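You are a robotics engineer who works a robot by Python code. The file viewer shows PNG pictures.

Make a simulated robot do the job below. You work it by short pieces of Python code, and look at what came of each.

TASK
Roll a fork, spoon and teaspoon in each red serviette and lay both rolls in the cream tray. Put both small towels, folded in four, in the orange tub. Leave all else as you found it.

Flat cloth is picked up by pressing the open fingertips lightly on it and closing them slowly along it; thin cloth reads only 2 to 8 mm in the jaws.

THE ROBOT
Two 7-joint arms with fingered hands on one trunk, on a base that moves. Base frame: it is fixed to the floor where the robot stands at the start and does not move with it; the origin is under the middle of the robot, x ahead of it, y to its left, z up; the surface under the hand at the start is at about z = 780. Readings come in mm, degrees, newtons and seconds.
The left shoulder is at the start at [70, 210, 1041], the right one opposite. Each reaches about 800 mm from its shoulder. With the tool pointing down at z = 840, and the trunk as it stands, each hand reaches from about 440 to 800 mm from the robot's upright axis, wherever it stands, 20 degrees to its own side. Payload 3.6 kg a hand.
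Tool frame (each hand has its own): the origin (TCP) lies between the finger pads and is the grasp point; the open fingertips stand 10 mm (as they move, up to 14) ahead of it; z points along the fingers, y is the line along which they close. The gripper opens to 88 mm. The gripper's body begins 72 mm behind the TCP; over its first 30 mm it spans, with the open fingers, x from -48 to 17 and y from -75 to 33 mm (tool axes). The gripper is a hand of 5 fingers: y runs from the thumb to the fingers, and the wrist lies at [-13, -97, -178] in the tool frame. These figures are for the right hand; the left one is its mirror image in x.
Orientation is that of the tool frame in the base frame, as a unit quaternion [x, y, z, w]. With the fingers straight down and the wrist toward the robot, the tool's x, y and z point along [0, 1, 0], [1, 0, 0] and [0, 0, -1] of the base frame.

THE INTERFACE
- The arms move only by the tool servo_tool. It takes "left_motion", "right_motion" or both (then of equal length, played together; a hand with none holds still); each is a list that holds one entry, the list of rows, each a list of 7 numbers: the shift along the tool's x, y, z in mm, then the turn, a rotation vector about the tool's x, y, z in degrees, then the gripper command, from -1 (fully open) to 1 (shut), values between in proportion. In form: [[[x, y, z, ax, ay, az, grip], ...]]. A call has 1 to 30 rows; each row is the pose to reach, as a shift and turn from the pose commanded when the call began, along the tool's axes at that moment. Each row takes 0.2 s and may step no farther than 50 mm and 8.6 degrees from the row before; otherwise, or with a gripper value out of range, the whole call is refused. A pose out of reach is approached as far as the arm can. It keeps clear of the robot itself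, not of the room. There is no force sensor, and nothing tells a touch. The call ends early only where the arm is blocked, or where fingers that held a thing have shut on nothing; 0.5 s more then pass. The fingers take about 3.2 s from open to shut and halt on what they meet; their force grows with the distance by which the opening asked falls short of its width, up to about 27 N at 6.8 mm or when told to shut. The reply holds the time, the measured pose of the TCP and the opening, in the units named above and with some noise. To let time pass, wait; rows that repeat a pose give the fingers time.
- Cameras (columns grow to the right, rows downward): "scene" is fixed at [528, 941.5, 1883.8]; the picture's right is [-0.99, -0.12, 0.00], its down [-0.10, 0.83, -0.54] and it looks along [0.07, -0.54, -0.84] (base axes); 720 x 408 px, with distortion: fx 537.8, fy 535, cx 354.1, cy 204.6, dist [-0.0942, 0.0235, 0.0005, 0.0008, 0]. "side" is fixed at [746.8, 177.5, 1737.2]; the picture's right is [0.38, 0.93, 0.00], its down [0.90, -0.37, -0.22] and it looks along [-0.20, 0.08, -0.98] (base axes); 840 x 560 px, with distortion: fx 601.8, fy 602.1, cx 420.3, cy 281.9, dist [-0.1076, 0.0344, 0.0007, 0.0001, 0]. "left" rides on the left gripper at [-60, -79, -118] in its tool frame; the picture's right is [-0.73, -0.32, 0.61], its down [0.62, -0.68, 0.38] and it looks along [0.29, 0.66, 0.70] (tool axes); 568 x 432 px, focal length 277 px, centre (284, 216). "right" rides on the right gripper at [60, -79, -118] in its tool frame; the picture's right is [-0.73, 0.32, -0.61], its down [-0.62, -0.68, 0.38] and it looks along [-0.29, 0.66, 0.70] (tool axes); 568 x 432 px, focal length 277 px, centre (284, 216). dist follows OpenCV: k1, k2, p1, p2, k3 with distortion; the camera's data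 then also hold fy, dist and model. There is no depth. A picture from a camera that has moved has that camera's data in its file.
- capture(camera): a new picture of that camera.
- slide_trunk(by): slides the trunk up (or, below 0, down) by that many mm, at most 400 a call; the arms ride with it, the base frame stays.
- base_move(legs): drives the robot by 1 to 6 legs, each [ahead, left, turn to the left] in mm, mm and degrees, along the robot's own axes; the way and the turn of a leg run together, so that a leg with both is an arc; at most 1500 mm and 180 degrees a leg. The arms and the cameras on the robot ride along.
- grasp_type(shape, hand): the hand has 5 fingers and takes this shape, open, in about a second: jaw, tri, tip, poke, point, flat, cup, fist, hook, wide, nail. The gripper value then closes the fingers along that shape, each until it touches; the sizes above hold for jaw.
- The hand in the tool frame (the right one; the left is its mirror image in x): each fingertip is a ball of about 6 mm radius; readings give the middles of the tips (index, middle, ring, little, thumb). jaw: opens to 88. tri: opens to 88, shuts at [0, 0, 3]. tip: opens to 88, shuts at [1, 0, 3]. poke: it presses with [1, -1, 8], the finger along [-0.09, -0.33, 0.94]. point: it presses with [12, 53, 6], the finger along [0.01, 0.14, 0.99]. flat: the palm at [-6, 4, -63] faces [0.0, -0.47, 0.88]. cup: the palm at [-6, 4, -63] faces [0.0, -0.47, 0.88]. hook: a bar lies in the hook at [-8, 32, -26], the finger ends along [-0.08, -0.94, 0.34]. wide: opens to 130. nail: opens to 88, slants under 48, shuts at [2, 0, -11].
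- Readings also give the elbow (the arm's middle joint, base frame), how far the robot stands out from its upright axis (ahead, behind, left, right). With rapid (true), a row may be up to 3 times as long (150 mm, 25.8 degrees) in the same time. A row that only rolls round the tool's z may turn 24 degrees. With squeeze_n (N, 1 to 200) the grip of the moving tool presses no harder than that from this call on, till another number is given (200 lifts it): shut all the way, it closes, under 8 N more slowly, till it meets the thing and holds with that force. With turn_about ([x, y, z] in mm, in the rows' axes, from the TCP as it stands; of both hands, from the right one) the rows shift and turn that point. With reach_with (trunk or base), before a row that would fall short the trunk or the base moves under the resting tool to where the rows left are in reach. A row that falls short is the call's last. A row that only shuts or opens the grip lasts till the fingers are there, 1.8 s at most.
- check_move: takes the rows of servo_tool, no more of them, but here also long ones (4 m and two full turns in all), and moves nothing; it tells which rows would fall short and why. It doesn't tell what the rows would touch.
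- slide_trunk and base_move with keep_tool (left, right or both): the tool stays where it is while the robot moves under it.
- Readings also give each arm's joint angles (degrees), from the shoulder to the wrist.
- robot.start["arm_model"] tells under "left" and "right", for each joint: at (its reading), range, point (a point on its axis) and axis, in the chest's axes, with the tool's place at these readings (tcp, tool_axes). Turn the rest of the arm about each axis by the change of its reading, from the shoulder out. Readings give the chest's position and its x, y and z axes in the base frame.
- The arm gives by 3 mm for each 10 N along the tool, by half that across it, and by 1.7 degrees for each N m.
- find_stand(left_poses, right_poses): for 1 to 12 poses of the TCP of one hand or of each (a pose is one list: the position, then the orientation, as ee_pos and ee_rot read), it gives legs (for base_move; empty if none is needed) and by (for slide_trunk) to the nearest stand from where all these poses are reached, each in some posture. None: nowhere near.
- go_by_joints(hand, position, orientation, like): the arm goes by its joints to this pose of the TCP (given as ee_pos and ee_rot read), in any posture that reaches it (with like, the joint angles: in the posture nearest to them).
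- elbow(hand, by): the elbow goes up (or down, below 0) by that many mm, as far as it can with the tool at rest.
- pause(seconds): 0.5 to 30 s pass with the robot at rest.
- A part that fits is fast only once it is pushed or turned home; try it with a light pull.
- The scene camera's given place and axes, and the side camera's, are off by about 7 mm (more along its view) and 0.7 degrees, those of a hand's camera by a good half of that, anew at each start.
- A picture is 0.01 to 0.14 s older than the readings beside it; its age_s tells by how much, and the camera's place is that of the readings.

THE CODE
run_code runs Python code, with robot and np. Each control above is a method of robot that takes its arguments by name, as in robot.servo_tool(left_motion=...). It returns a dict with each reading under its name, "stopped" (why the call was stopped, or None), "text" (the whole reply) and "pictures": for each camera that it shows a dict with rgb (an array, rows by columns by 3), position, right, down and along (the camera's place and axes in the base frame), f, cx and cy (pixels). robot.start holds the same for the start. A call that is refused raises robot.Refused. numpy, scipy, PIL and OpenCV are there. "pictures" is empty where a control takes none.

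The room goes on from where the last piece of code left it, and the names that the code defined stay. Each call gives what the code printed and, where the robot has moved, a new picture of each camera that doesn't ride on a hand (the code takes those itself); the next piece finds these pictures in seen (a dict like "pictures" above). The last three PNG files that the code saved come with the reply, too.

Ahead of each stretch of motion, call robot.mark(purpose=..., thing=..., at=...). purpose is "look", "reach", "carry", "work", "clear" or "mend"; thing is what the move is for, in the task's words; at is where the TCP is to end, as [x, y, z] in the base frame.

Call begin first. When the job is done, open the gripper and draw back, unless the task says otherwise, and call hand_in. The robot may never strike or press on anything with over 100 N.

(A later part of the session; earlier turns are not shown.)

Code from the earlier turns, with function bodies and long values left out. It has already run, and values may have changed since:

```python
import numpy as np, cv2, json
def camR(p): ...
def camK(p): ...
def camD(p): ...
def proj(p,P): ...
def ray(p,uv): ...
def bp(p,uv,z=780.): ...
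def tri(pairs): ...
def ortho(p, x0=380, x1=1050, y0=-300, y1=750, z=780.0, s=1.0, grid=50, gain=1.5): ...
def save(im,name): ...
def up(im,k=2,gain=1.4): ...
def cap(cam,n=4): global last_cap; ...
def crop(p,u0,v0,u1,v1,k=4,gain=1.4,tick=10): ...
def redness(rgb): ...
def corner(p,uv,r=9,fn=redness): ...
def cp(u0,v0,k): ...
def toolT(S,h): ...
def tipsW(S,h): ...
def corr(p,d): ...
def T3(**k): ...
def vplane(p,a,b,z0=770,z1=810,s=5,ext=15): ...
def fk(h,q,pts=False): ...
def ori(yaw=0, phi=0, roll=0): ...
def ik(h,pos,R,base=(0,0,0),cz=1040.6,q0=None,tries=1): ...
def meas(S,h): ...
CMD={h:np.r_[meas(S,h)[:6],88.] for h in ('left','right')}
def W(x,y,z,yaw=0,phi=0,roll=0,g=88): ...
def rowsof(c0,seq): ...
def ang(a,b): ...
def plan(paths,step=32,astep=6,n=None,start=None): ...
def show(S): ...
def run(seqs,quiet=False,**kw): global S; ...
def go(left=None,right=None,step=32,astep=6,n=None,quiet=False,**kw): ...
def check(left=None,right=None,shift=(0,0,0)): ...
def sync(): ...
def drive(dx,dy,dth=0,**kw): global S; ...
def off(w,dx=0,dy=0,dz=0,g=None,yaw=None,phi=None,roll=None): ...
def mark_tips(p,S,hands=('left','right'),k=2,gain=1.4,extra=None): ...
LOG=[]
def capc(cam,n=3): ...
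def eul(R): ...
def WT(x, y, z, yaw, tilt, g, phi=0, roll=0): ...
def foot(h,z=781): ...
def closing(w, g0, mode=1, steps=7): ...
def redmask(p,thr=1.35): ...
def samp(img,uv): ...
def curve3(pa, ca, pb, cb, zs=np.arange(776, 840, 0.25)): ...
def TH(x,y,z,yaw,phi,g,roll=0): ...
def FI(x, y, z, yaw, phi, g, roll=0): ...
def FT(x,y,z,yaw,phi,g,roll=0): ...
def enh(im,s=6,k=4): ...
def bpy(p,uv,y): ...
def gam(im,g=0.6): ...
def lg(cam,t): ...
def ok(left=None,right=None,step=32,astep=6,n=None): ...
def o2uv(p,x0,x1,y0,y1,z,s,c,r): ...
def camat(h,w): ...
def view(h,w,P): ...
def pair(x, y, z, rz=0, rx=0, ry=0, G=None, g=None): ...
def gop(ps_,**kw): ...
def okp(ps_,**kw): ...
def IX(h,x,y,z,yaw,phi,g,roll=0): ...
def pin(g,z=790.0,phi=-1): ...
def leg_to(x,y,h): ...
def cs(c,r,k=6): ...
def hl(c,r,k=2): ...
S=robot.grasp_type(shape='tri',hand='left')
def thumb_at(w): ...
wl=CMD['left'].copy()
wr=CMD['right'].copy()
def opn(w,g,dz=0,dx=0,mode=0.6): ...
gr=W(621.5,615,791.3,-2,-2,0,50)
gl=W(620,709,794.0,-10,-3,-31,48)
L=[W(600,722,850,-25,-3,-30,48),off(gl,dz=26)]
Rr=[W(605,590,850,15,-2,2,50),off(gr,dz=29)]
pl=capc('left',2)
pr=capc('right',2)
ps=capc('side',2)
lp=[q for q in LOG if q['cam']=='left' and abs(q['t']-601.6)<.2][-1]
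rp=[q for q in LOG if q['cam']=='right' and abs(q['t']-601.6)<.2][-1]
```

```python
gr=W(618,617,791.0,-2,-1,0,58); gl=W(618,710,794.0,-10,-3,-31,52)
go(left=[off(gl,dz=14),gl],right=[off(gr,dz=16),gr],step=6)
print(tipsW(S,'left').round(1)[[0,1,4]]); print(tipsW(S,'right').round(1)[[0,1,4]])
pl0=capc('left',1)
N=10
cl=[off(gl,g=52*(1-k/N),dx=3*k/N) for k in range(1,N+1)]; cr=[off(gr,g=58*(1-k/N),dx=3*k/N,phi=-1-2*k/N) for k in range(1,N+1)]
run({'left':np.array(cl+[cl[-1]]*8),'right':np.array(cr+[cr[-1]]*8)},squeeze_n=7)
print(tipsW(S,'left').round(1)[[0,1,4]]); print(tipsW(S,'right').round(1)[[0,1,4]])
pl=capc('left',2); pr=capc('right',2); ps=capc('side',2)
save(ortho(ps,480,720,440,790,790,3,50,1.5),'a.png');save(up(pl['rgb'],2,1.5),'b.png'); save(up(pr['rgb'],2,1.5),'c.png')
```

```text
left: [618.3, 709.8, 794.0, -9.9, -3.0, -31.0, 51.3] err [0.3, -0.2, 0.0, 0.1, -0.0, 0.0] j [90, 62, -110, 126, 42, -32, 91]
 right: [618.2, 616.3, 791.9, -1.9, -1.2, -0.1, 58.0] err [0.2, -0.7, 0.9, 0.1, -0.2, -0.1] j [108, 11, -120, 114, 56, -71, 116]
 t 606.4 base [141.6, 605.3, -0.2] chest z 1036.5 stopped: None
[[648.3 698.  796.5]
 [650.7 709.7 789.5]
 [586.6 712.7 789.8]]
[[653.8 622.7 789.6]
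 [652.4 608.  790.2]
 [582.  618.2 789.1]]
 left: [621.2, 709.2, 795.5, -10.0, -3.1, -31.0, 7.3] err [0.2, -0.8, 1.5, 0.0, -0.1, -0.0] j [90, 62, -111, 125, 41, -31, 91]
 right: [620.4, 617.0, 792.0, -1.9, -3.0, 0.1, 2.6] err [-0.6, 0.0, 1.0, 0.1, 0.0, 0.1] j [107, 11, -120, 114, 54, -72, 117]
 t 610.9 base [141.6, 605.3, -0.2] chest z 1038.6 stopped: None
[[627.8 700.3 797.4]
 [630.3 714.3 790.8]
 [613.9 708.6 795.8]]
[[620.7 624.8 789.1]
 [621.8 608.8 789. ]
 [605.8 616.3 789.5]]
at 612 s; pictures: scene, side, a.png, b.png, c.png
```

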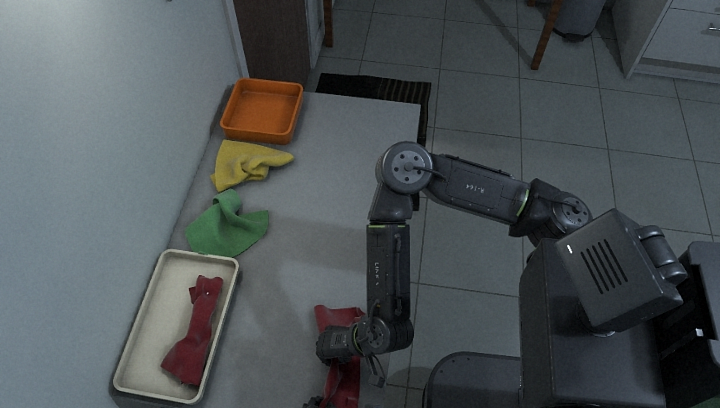

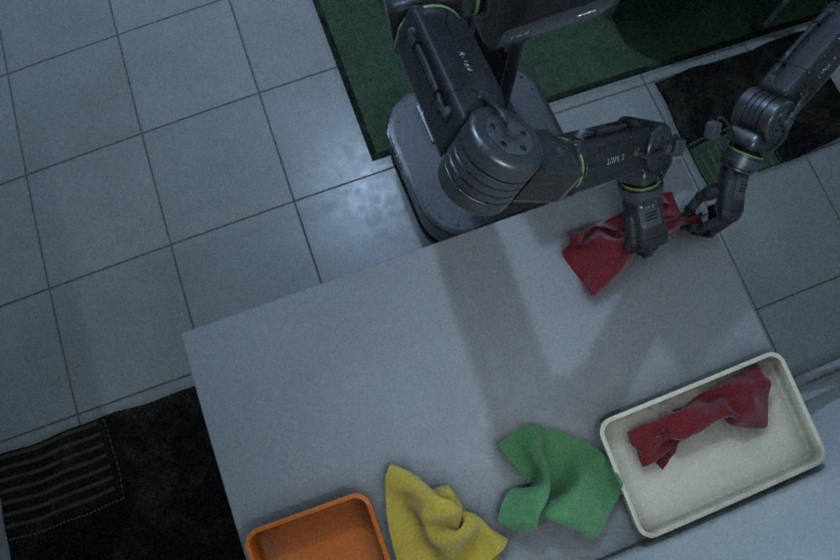

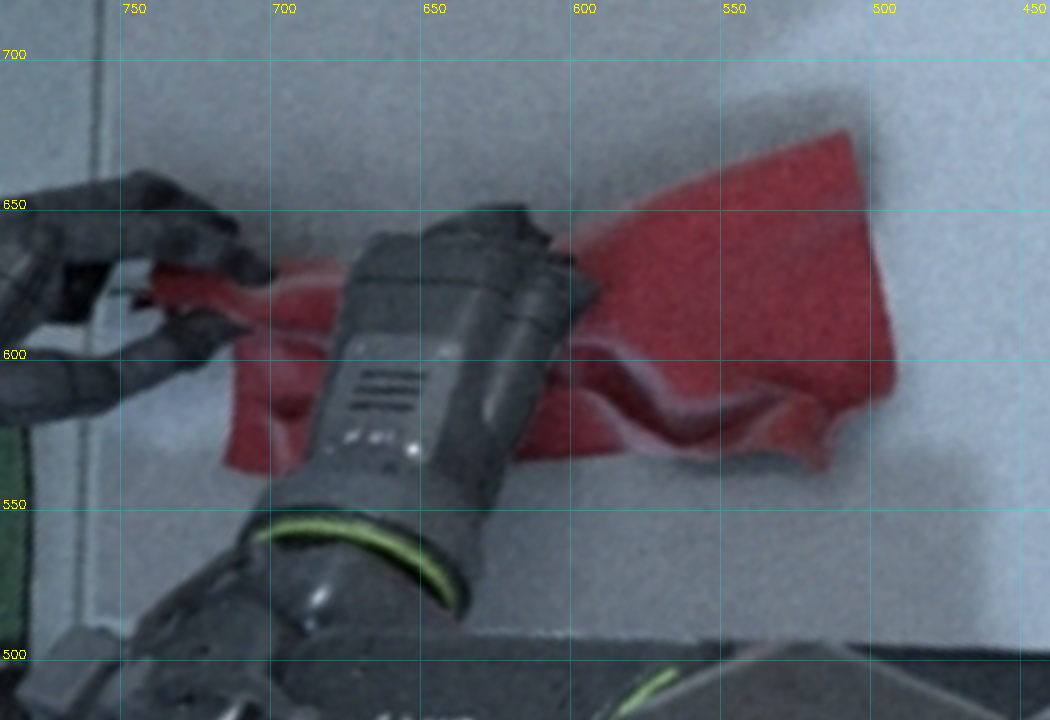

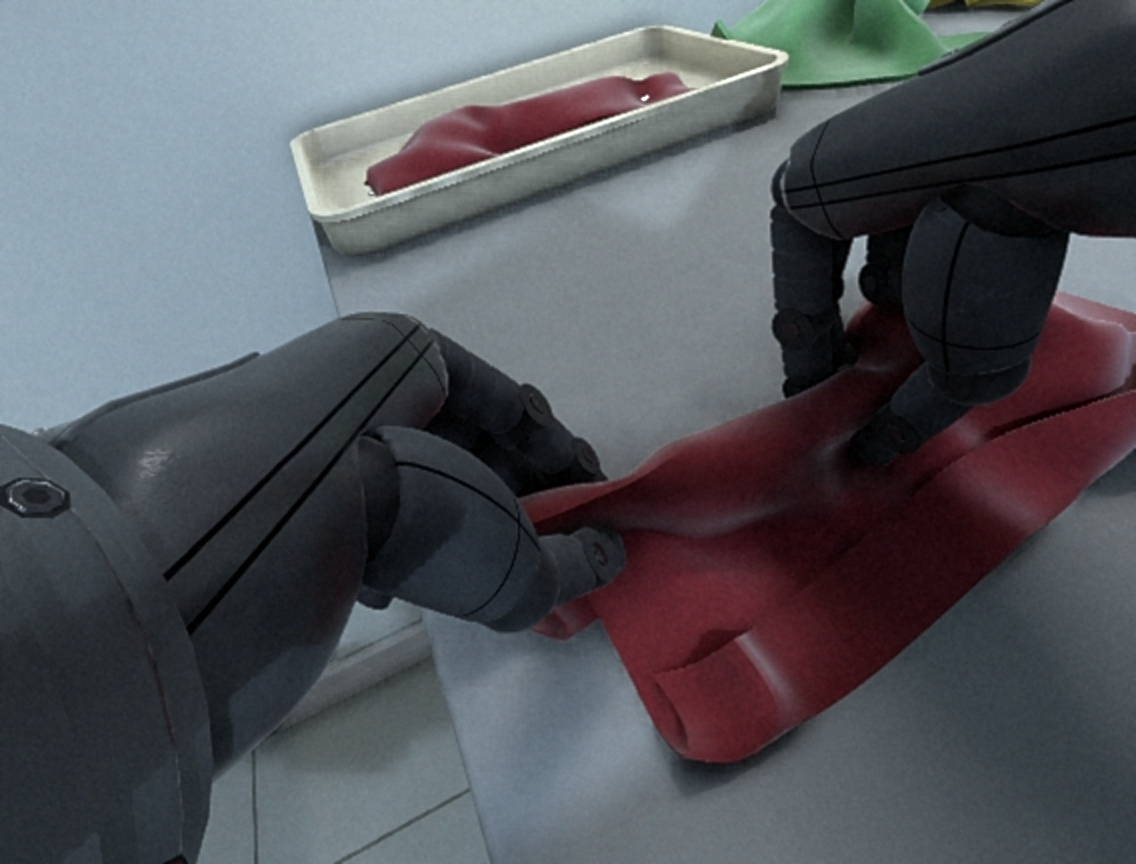

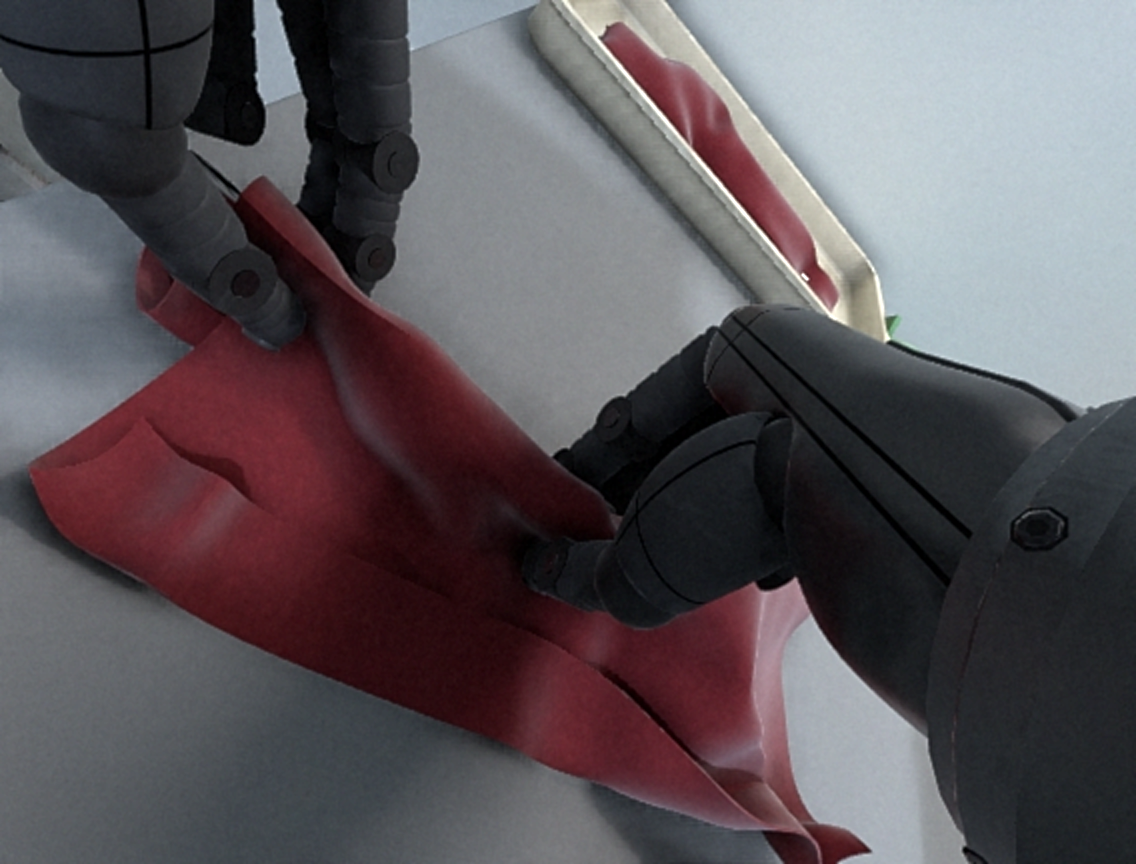

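```python
robot.mark(purpose='carry',thing='second roll to the cream tray',at=[1000,560,802])
G0={h:CMD[h].copy() for h in CMD}
x0,y0,z0=G0['left'][:3]
try:
    gop([pair(x0,y0,z0+8,0,0,0),pair(x0+2,y0,z0+30,0,0,0),pair(x0+10,y0,z0+75,0,0,0)],step=6,squeeze_n=7)
except Exception as e: print('EX',e)
pl=capc('left',2); pr=capc('right',2); pc=capc('scene',2)
save(up(pl['rgb'],2,1.5),'b.png'); save(up(pr['rgb'],2,1.5),'c.png'); save(crop(pc,260,270,420,407,6,1.5),'a.png')
```

```text
 left: [631.4, 709.7, 869.0, -9.9, -3.0, -31.0, 5.6] err [0.4, -0.3, -0.0, 0.1, -0.0, 0.0] j [104, 62, -112, 126, 61, -35, 82]
 right: [630.6, 616.5, 866.4, -1.9, -3.0, 0.1, 2.0] err [-0.4, -0.5, 0.4, 0.1, 0.0, 0.1] j [119, 12, -118, 114, 66, -69, 110]
 t 615.3 base [141.6, 605.3, -0.2] chest z 1037.3 stopped: None
at 616 s; pictures: scene, side, b.png, c.png, a.png
```

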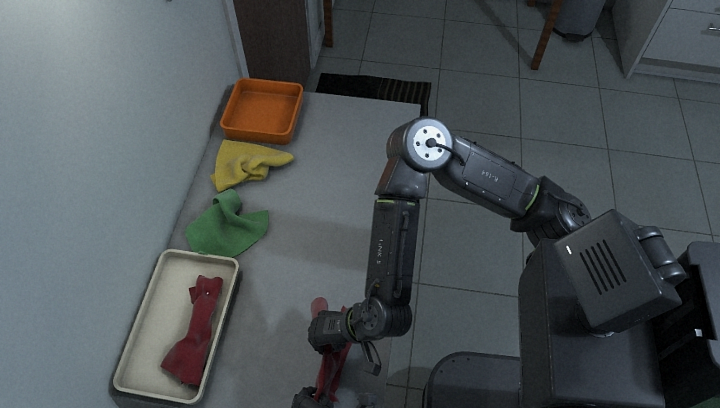

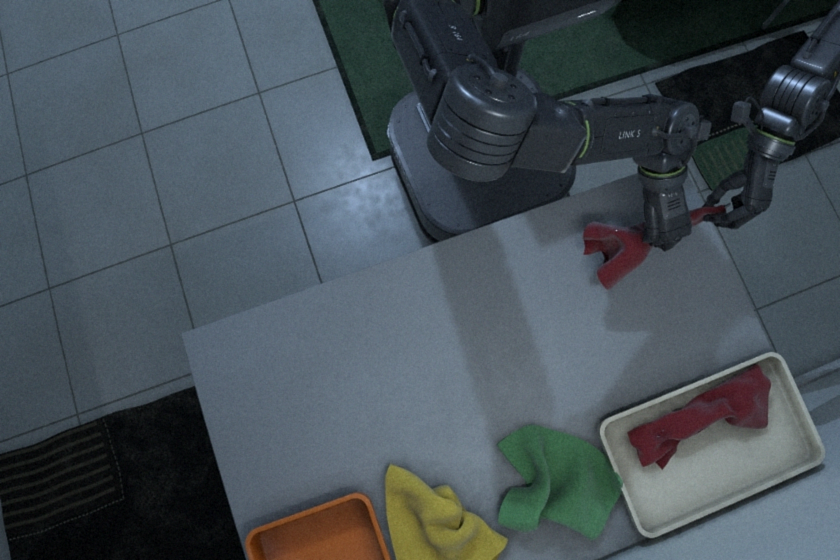

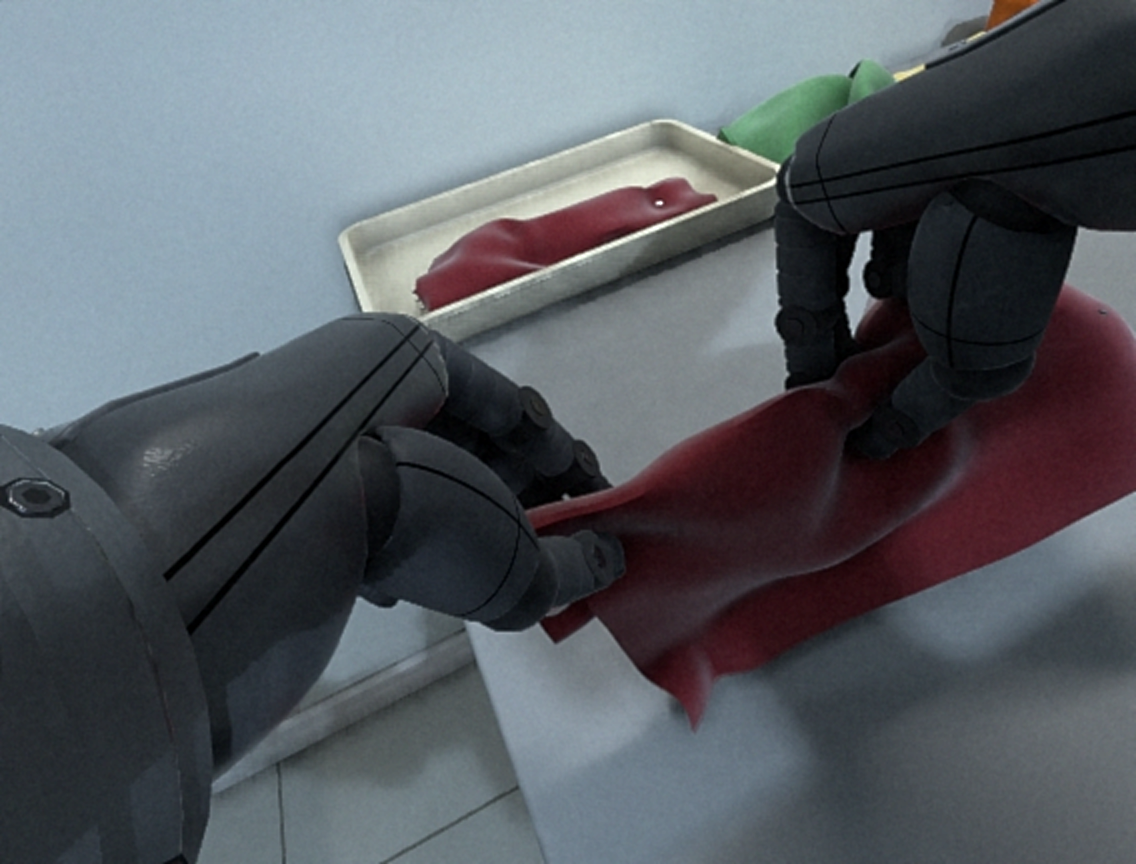

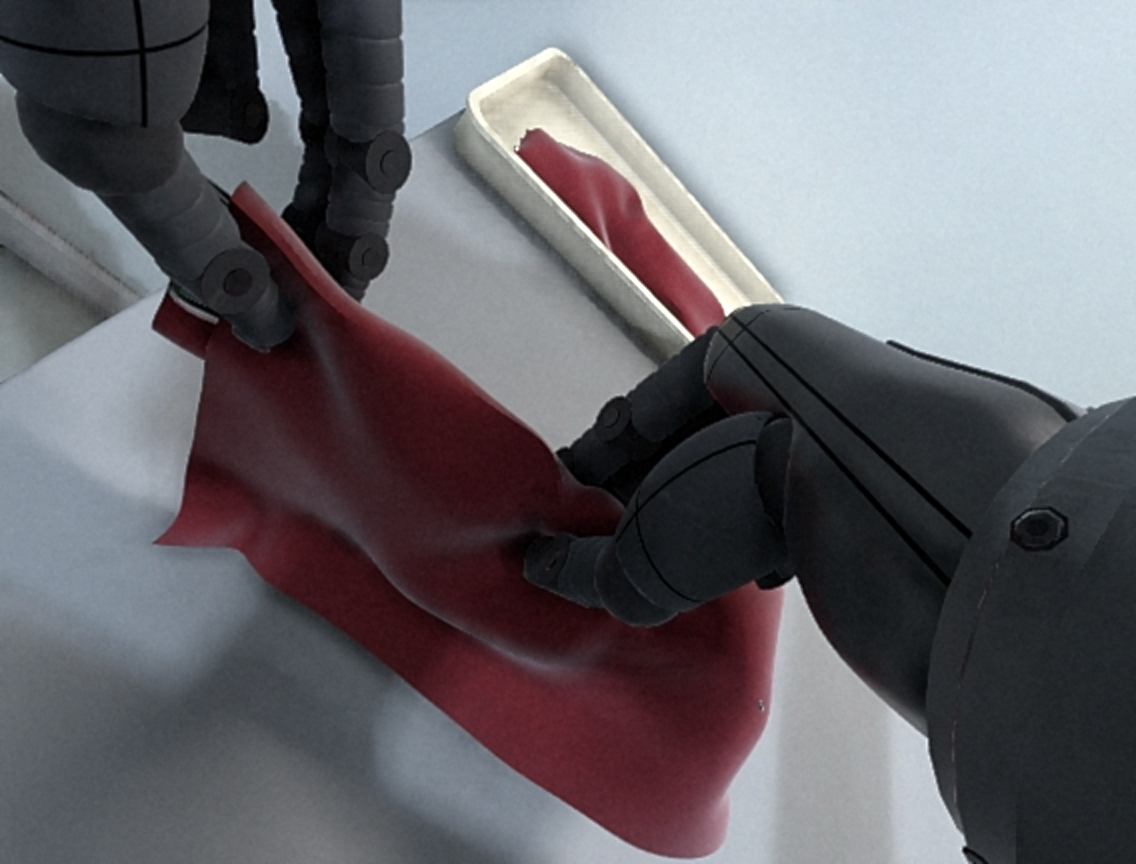

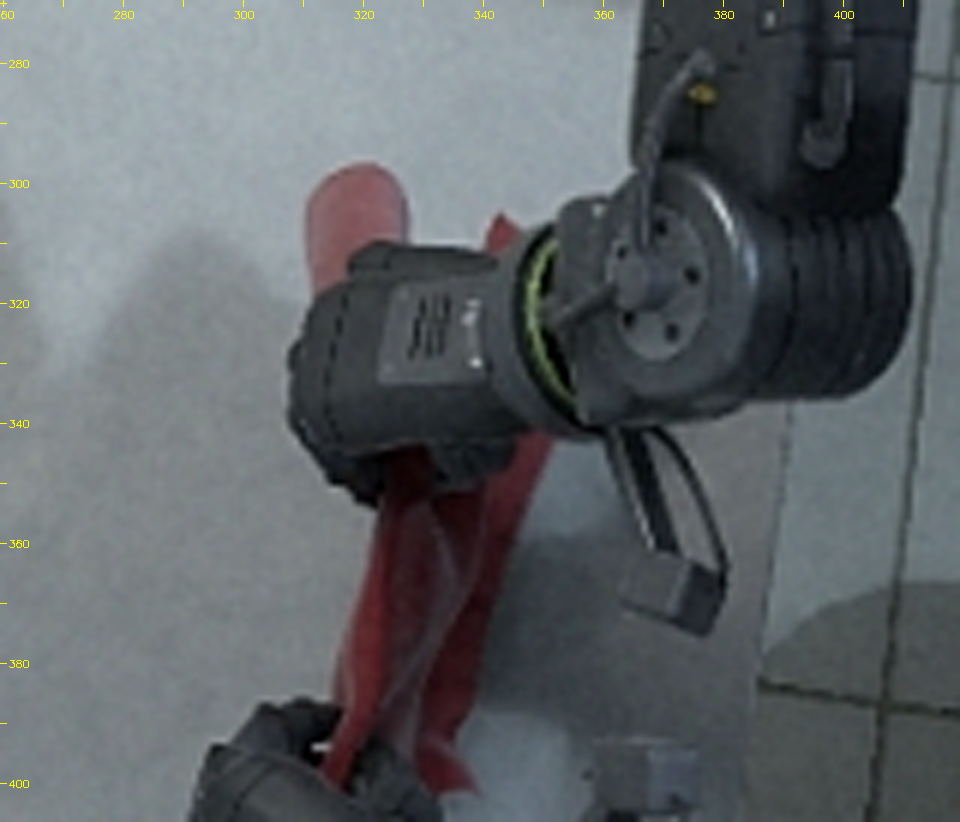

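```python
ps=capc('side',4)
save(crop(ps,570,180,760,310,6,1.7),'a.png')
print('tail corner L',tri([(pl,hl(696,729)),(pr,hl(155,543))]))
print('tine dot',tri([(pl,hl(1102,312)),(pr,hl(760,706))]))
print('tail corner R',tri([(ps,(584,252)),(pc,(343,305))]))
print('prong',tri([(ps,(607,288)),(pc,(319,296))]))
save(crop(pr,60,70,200,200,7,1.8),'b.png')
```

```text
tail corner L (array([592.95416361, 697.98027228, 790.44624414]), [np.float64(0.2776288846849732), np.float64(0.2776288846848926)])
tine dot (array([605.49374188, 550.33235155, 884.1681883 ]), [np.float64(0.25305619426869036), np.float64(0.2530561942686692)])
tail corner R (array([611.33326919, 512.09261834, 830.84861355]), [np.float64(0.3714921391979881), np.float64(0.37149213919799323)])
prong (array([670.23971125, 509.61476259, 853.57276147]), [np.float64(8.781332491115322), np.float64(8.781332491115172)])
at 620 s; pictures: a.png, b.png
```

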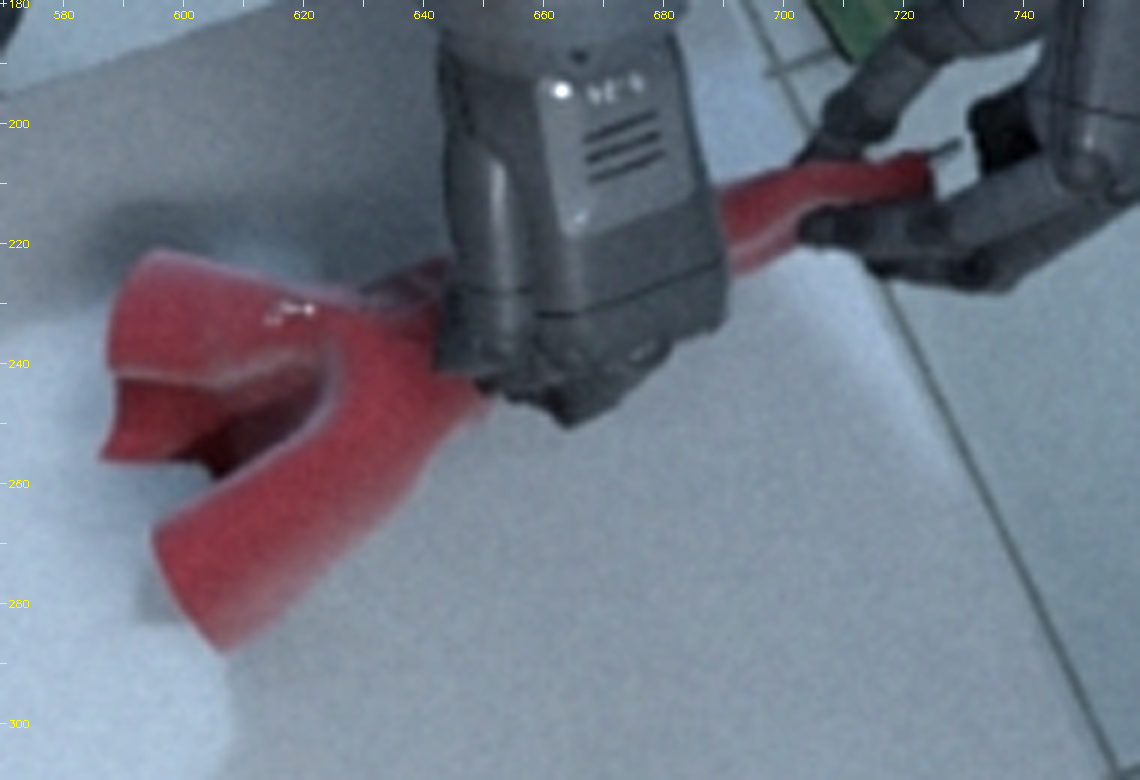

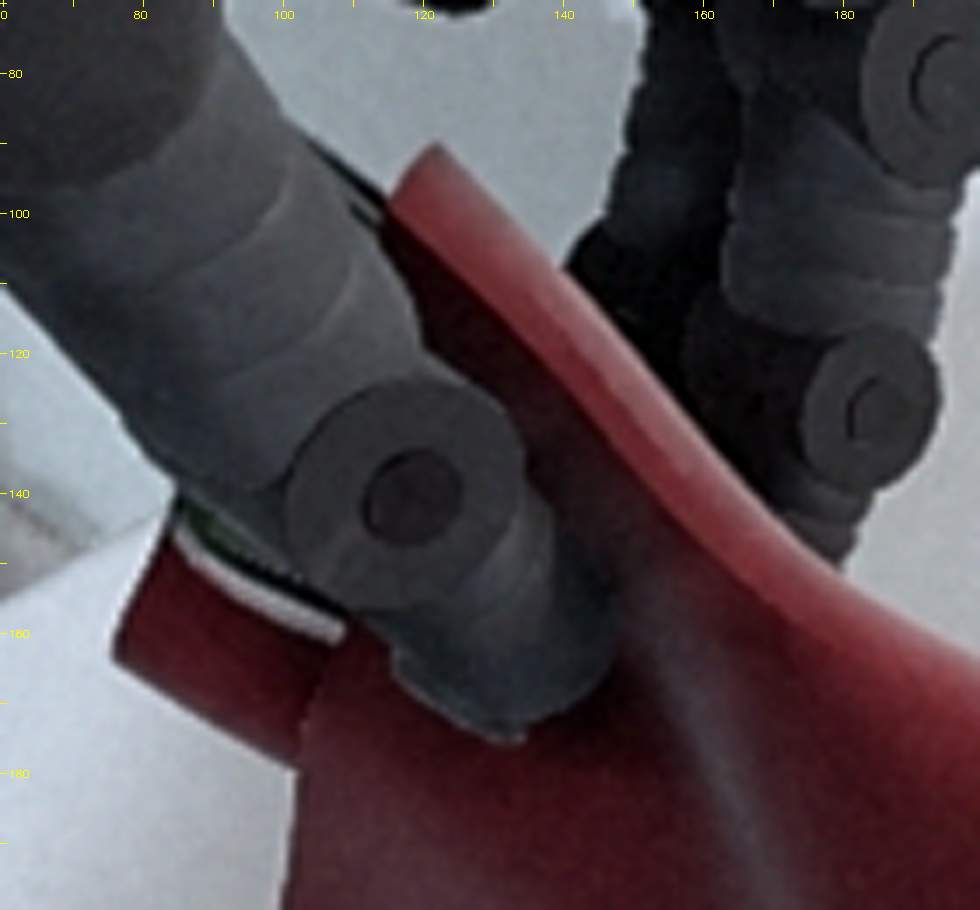

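```python
S=robot.base_move(legs=[leg_to(217,590,0)]); print(S['stopped']); sync(); show(S)
G0={h:CMD[h].copy() for h in CMD}
x0,y0,z0=G0['left'][:3]
rz=-2.2-np.degrees(np.arctan2(-(G0['left'][0]-G0['right'][0]),G0['left'][1]-G0['right'][1])); print(rz)
P=[pair(x0+60,y0-10,912,0,0,-4),pair(880,668,922,rz,0,-14),pair(985,660,915,rz,0,-24),pair(1012,659,885,rz,0,-26)]
P2=[pair(1014,659,862,rz,0,-26),pair(1003,659,840,rz,0,-18),pair(993,659,822,rz,0,-10),pair(991,659,804,rz,0,-8)]
print(okp(P+P2))
pl=capc('left',2); pr=capc('right',2)
save(up(pl['rgb'],2,1.5),'b.png'); save(up(pr['rgb'],2,1.5),'c.png')
```

```text
None
 left: [704.7, 699.2, 868.4, -9.8, -3.2, -31.1, 5.6] err [0.0, 0.0, 0.0, 0.0, 0.0, 0.0] j [104, 61, -112, 125, 61, -35, 82]
 right: [704.9, 605.7, 866.4, -1.6, -3.1, 0.0, 2.0] err [0.0, 0.0, 0.0, 0.0, 0.0, 0.0] j [119, 13, -118, 114, 66, -68, 110]
 t 624.8 base [219.3, 589.4, -0.1] chest z 1036.7 stopped: None
-2.3225576302204276
left hand would fall short: row 18, 19 (row 18: the arm is stretched; short by 10.0 mm and 4.0 degrees; the last pose is in reach with the trunk moved by -100.0 mm; with reach_with the robot looks for a place from which the rows are in reach)
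False
at 626 s; pictures: scene, side, b.png, c.png
```

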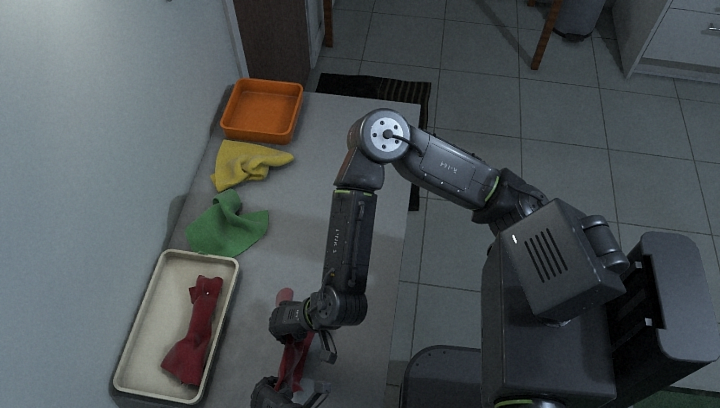

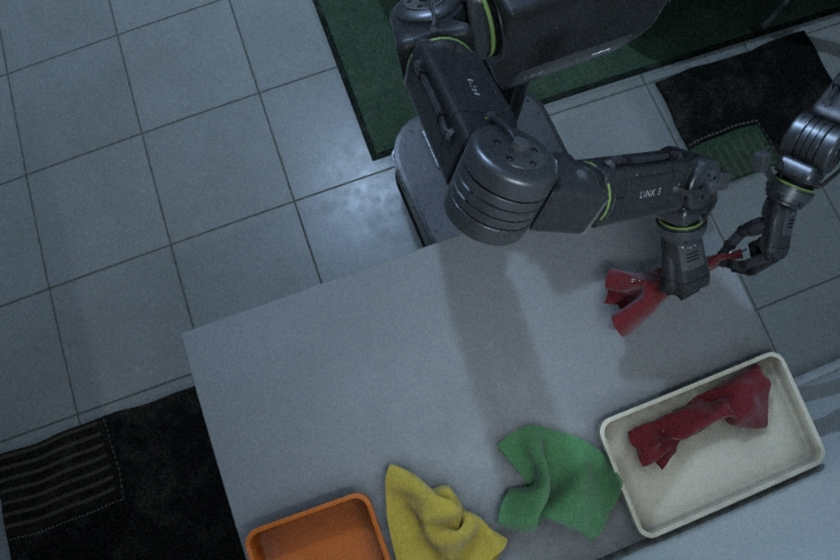

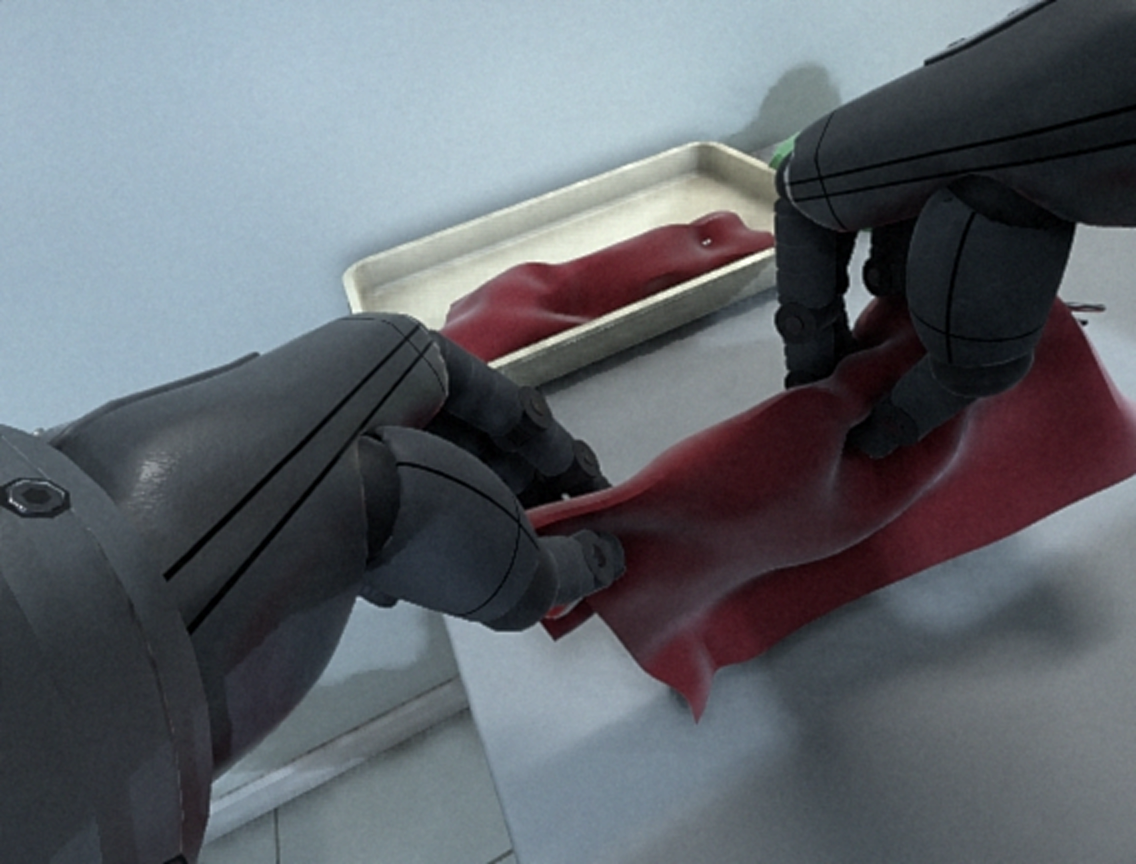

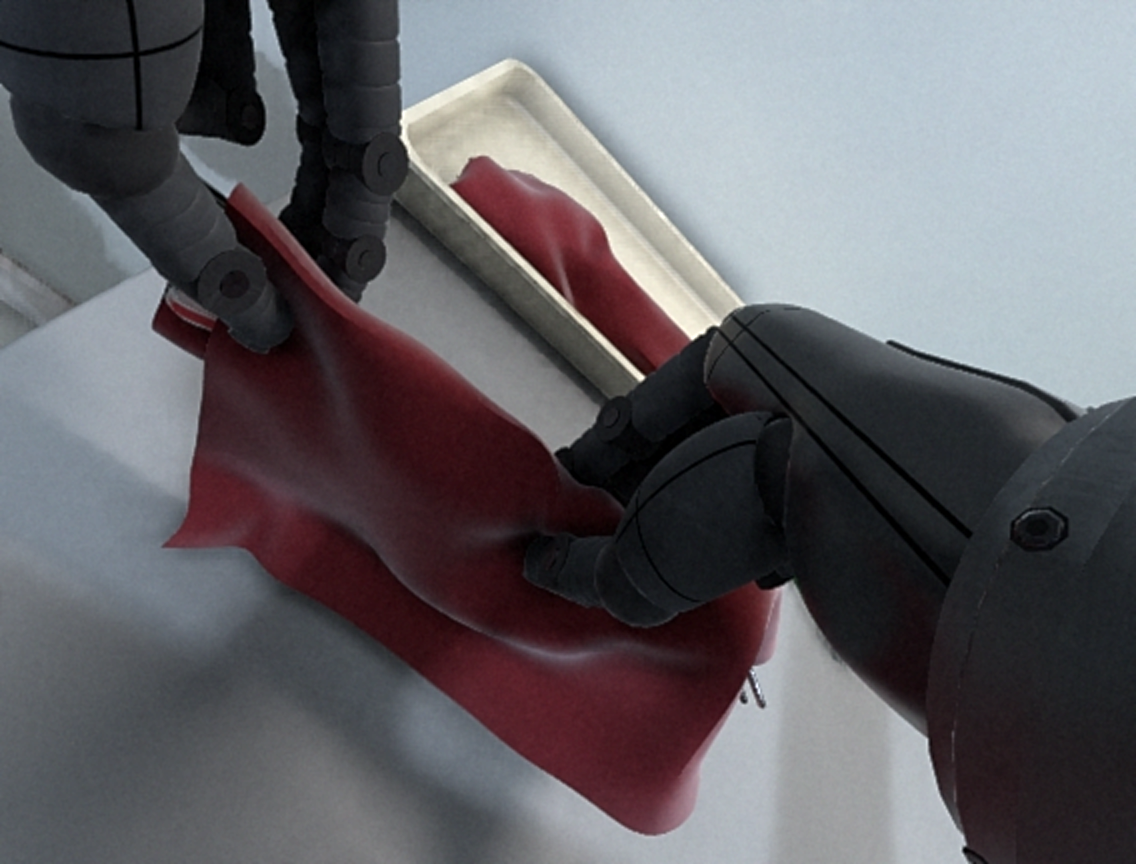

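```python
P=[pair(x0+50,y0-8,912,0,0,-4),pair(880,668,922,rz,0,-14),pair(985,660,915,rz,0,-24),pair(1010,659,885,rz,0,-26)]
for rye in (-13,-16,-19):
    P2=[pair(1012,659,862,rz,0,-27),pair(1002,659,840,rz,0,-22),pair(992,659,822,rz,0,rye-2),pair(990,659,804,rz,0,rye)]
    good=okp(P+P2); print(rye,good)
    if good: break
if good:
    gop(P,step=20,astep=3,squeeze_n=7)
pl=capc('left',1); pr=capc('right',1); ps=capc('side',1); pc=capc('scene',1)
save(up(pl['rgb'],2,1.5),'b.png'); save(up(pr['rgb'],2,1.5),'c.png'); save(crop(pc,80,220,260,407,5,1.5),'a.png')
```

```text
-13 True
 left: [1010.7, 657.3, 885.5, -24.7, -30.8, -22.9, 2.7] err [0.7, -1.7, 0.5, 0.2, 0.1, -0.2] j [81, 16, -79, 37, 111, -22, -11]
 right: [1008.6, 563.7, 881.6, -3.8, -28.9, 1.6, 2.0] err [0.9, -1.9, -0.0, -0.3, 0.1, -0.2] j [95, 1, -116, 44, 43, -41, 86]
 t 634.1 base [219.2, 589.4, -0.1] chest z 1036.6 stopped: None
at 635 s; pictures: scene, side, b.png, c.png, a.png
```

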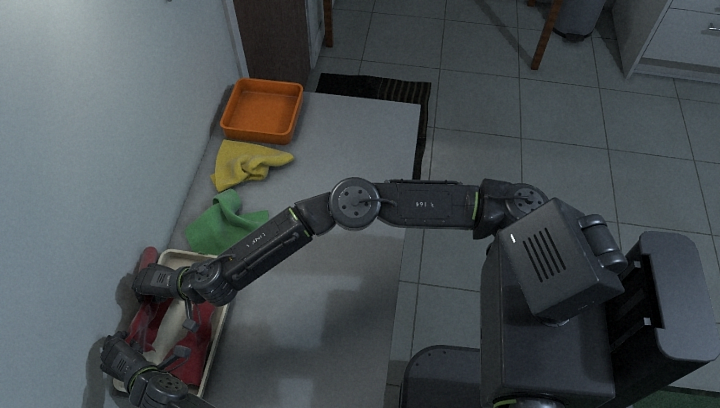

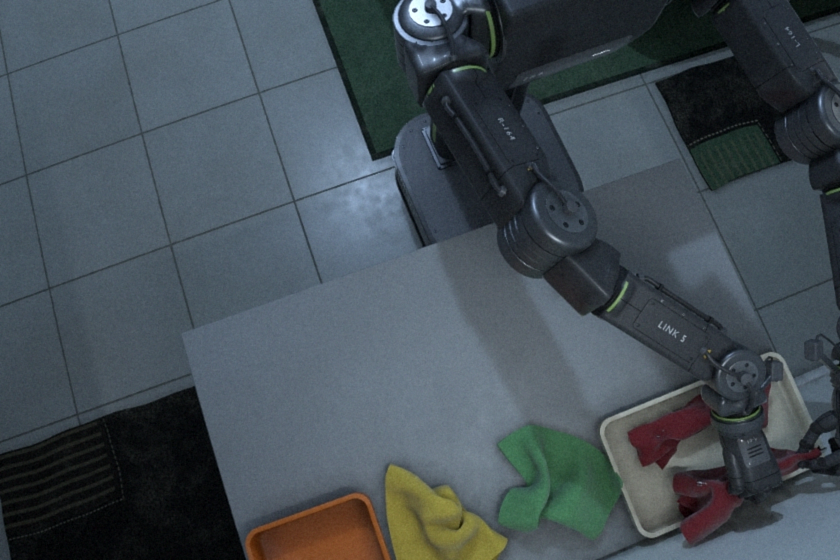

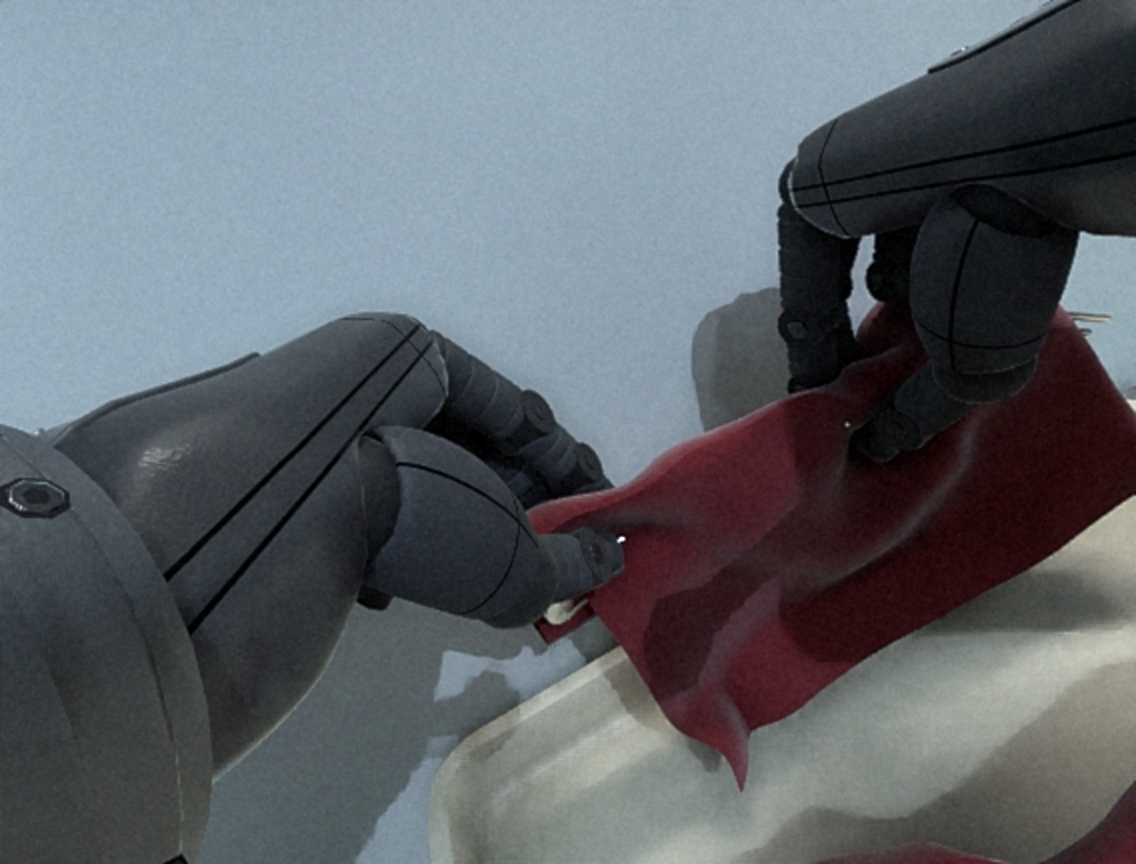

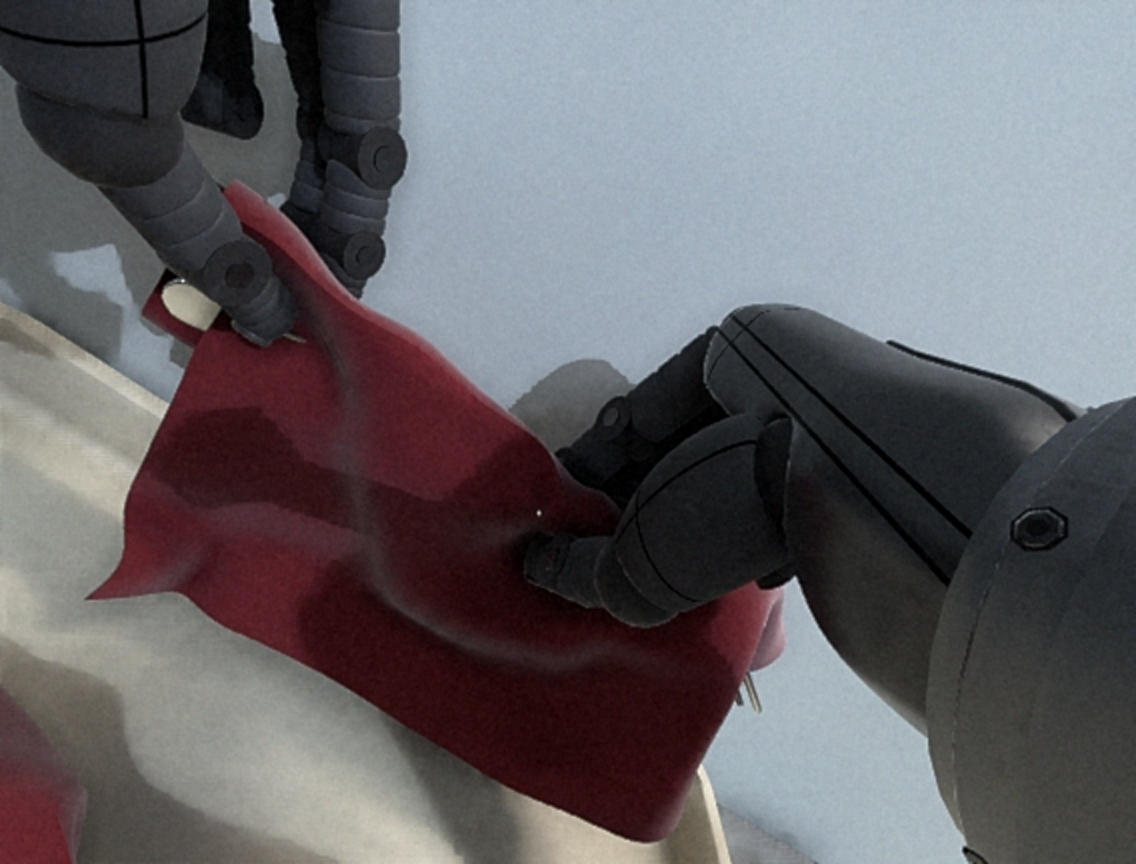

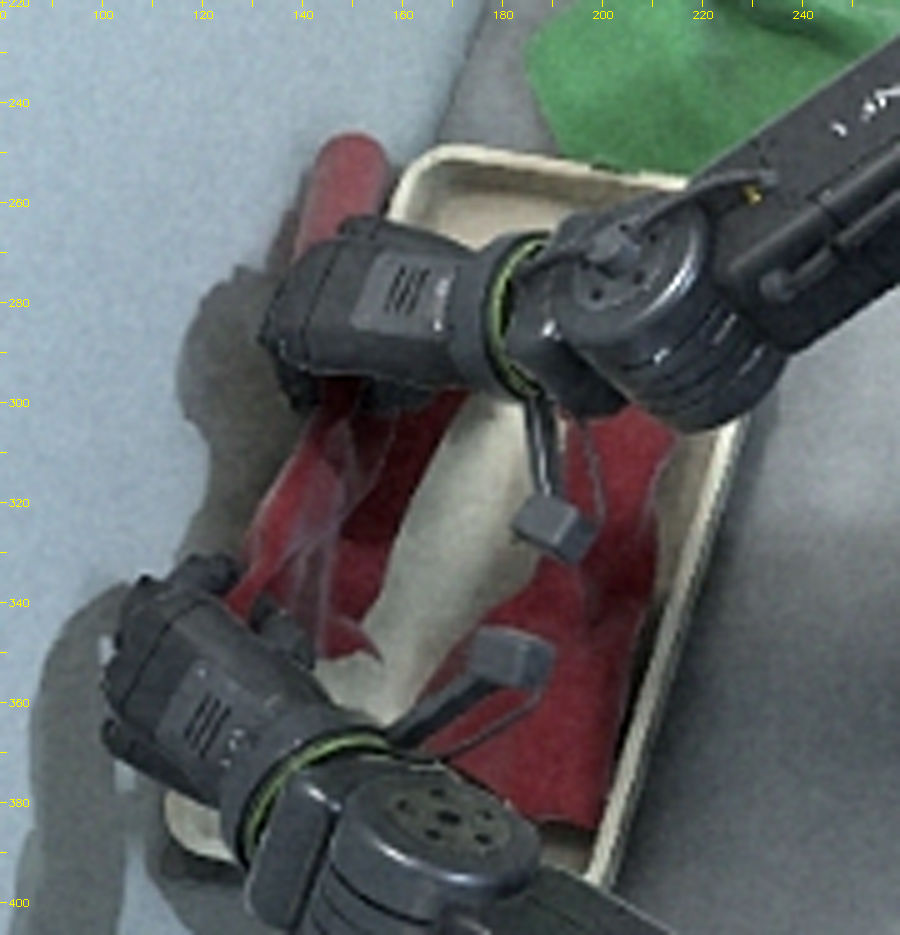

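```python
print('tail corner L',tri([(pl,hl(742,790)),(pr,hl(86,599))])[0])
P2=[pair(1014,659,868,rz,0,-28),pair(1004,659,846,rz,0,-24),pair(993,659,828,rz,0,-17),pair(988,659,812,rz,0,-14)]
try: gop(P2,step=7,astep=2.5,squeeze_n=7)
except Exception as e: print('EX',e)
pl=capc('left',1); pr=capc('right',1); ps=capc('side',1); pc=capc('scene',1)
save(up(pl['rgb'],2,1.5),'b.png'); save(up(pr['rgb'],2,1.5),'c.png'); save(crop(ps,590,360,839,559,4,1.5),'a.png')
```

```text
tail corner L [983.60071076 647.94684179 802.85919993]
 left: [989.3, 656.8, 812.1, -19.7, -18.7, -27.3, 1.5] err [1.3, -2.2, 0.1, -0.0, -0.1, -0.1] j [77, 12, -78, 31, 111, -30, -10]
 right: [986.6, 564.2, 809.0, -3.8, -17.2, 0.9, 2.0] err [1.6, -1.4, -0.2, 0.0, -0.2, -0.1] j [89, -1, -114, 38, 56, -41, 72]
 t 641.8 base [219.2, 589.4, -0.1] chest z 1037.1 stopped: None
at 642 s; pictures: scene, side, b.png, c.png, a.png
```

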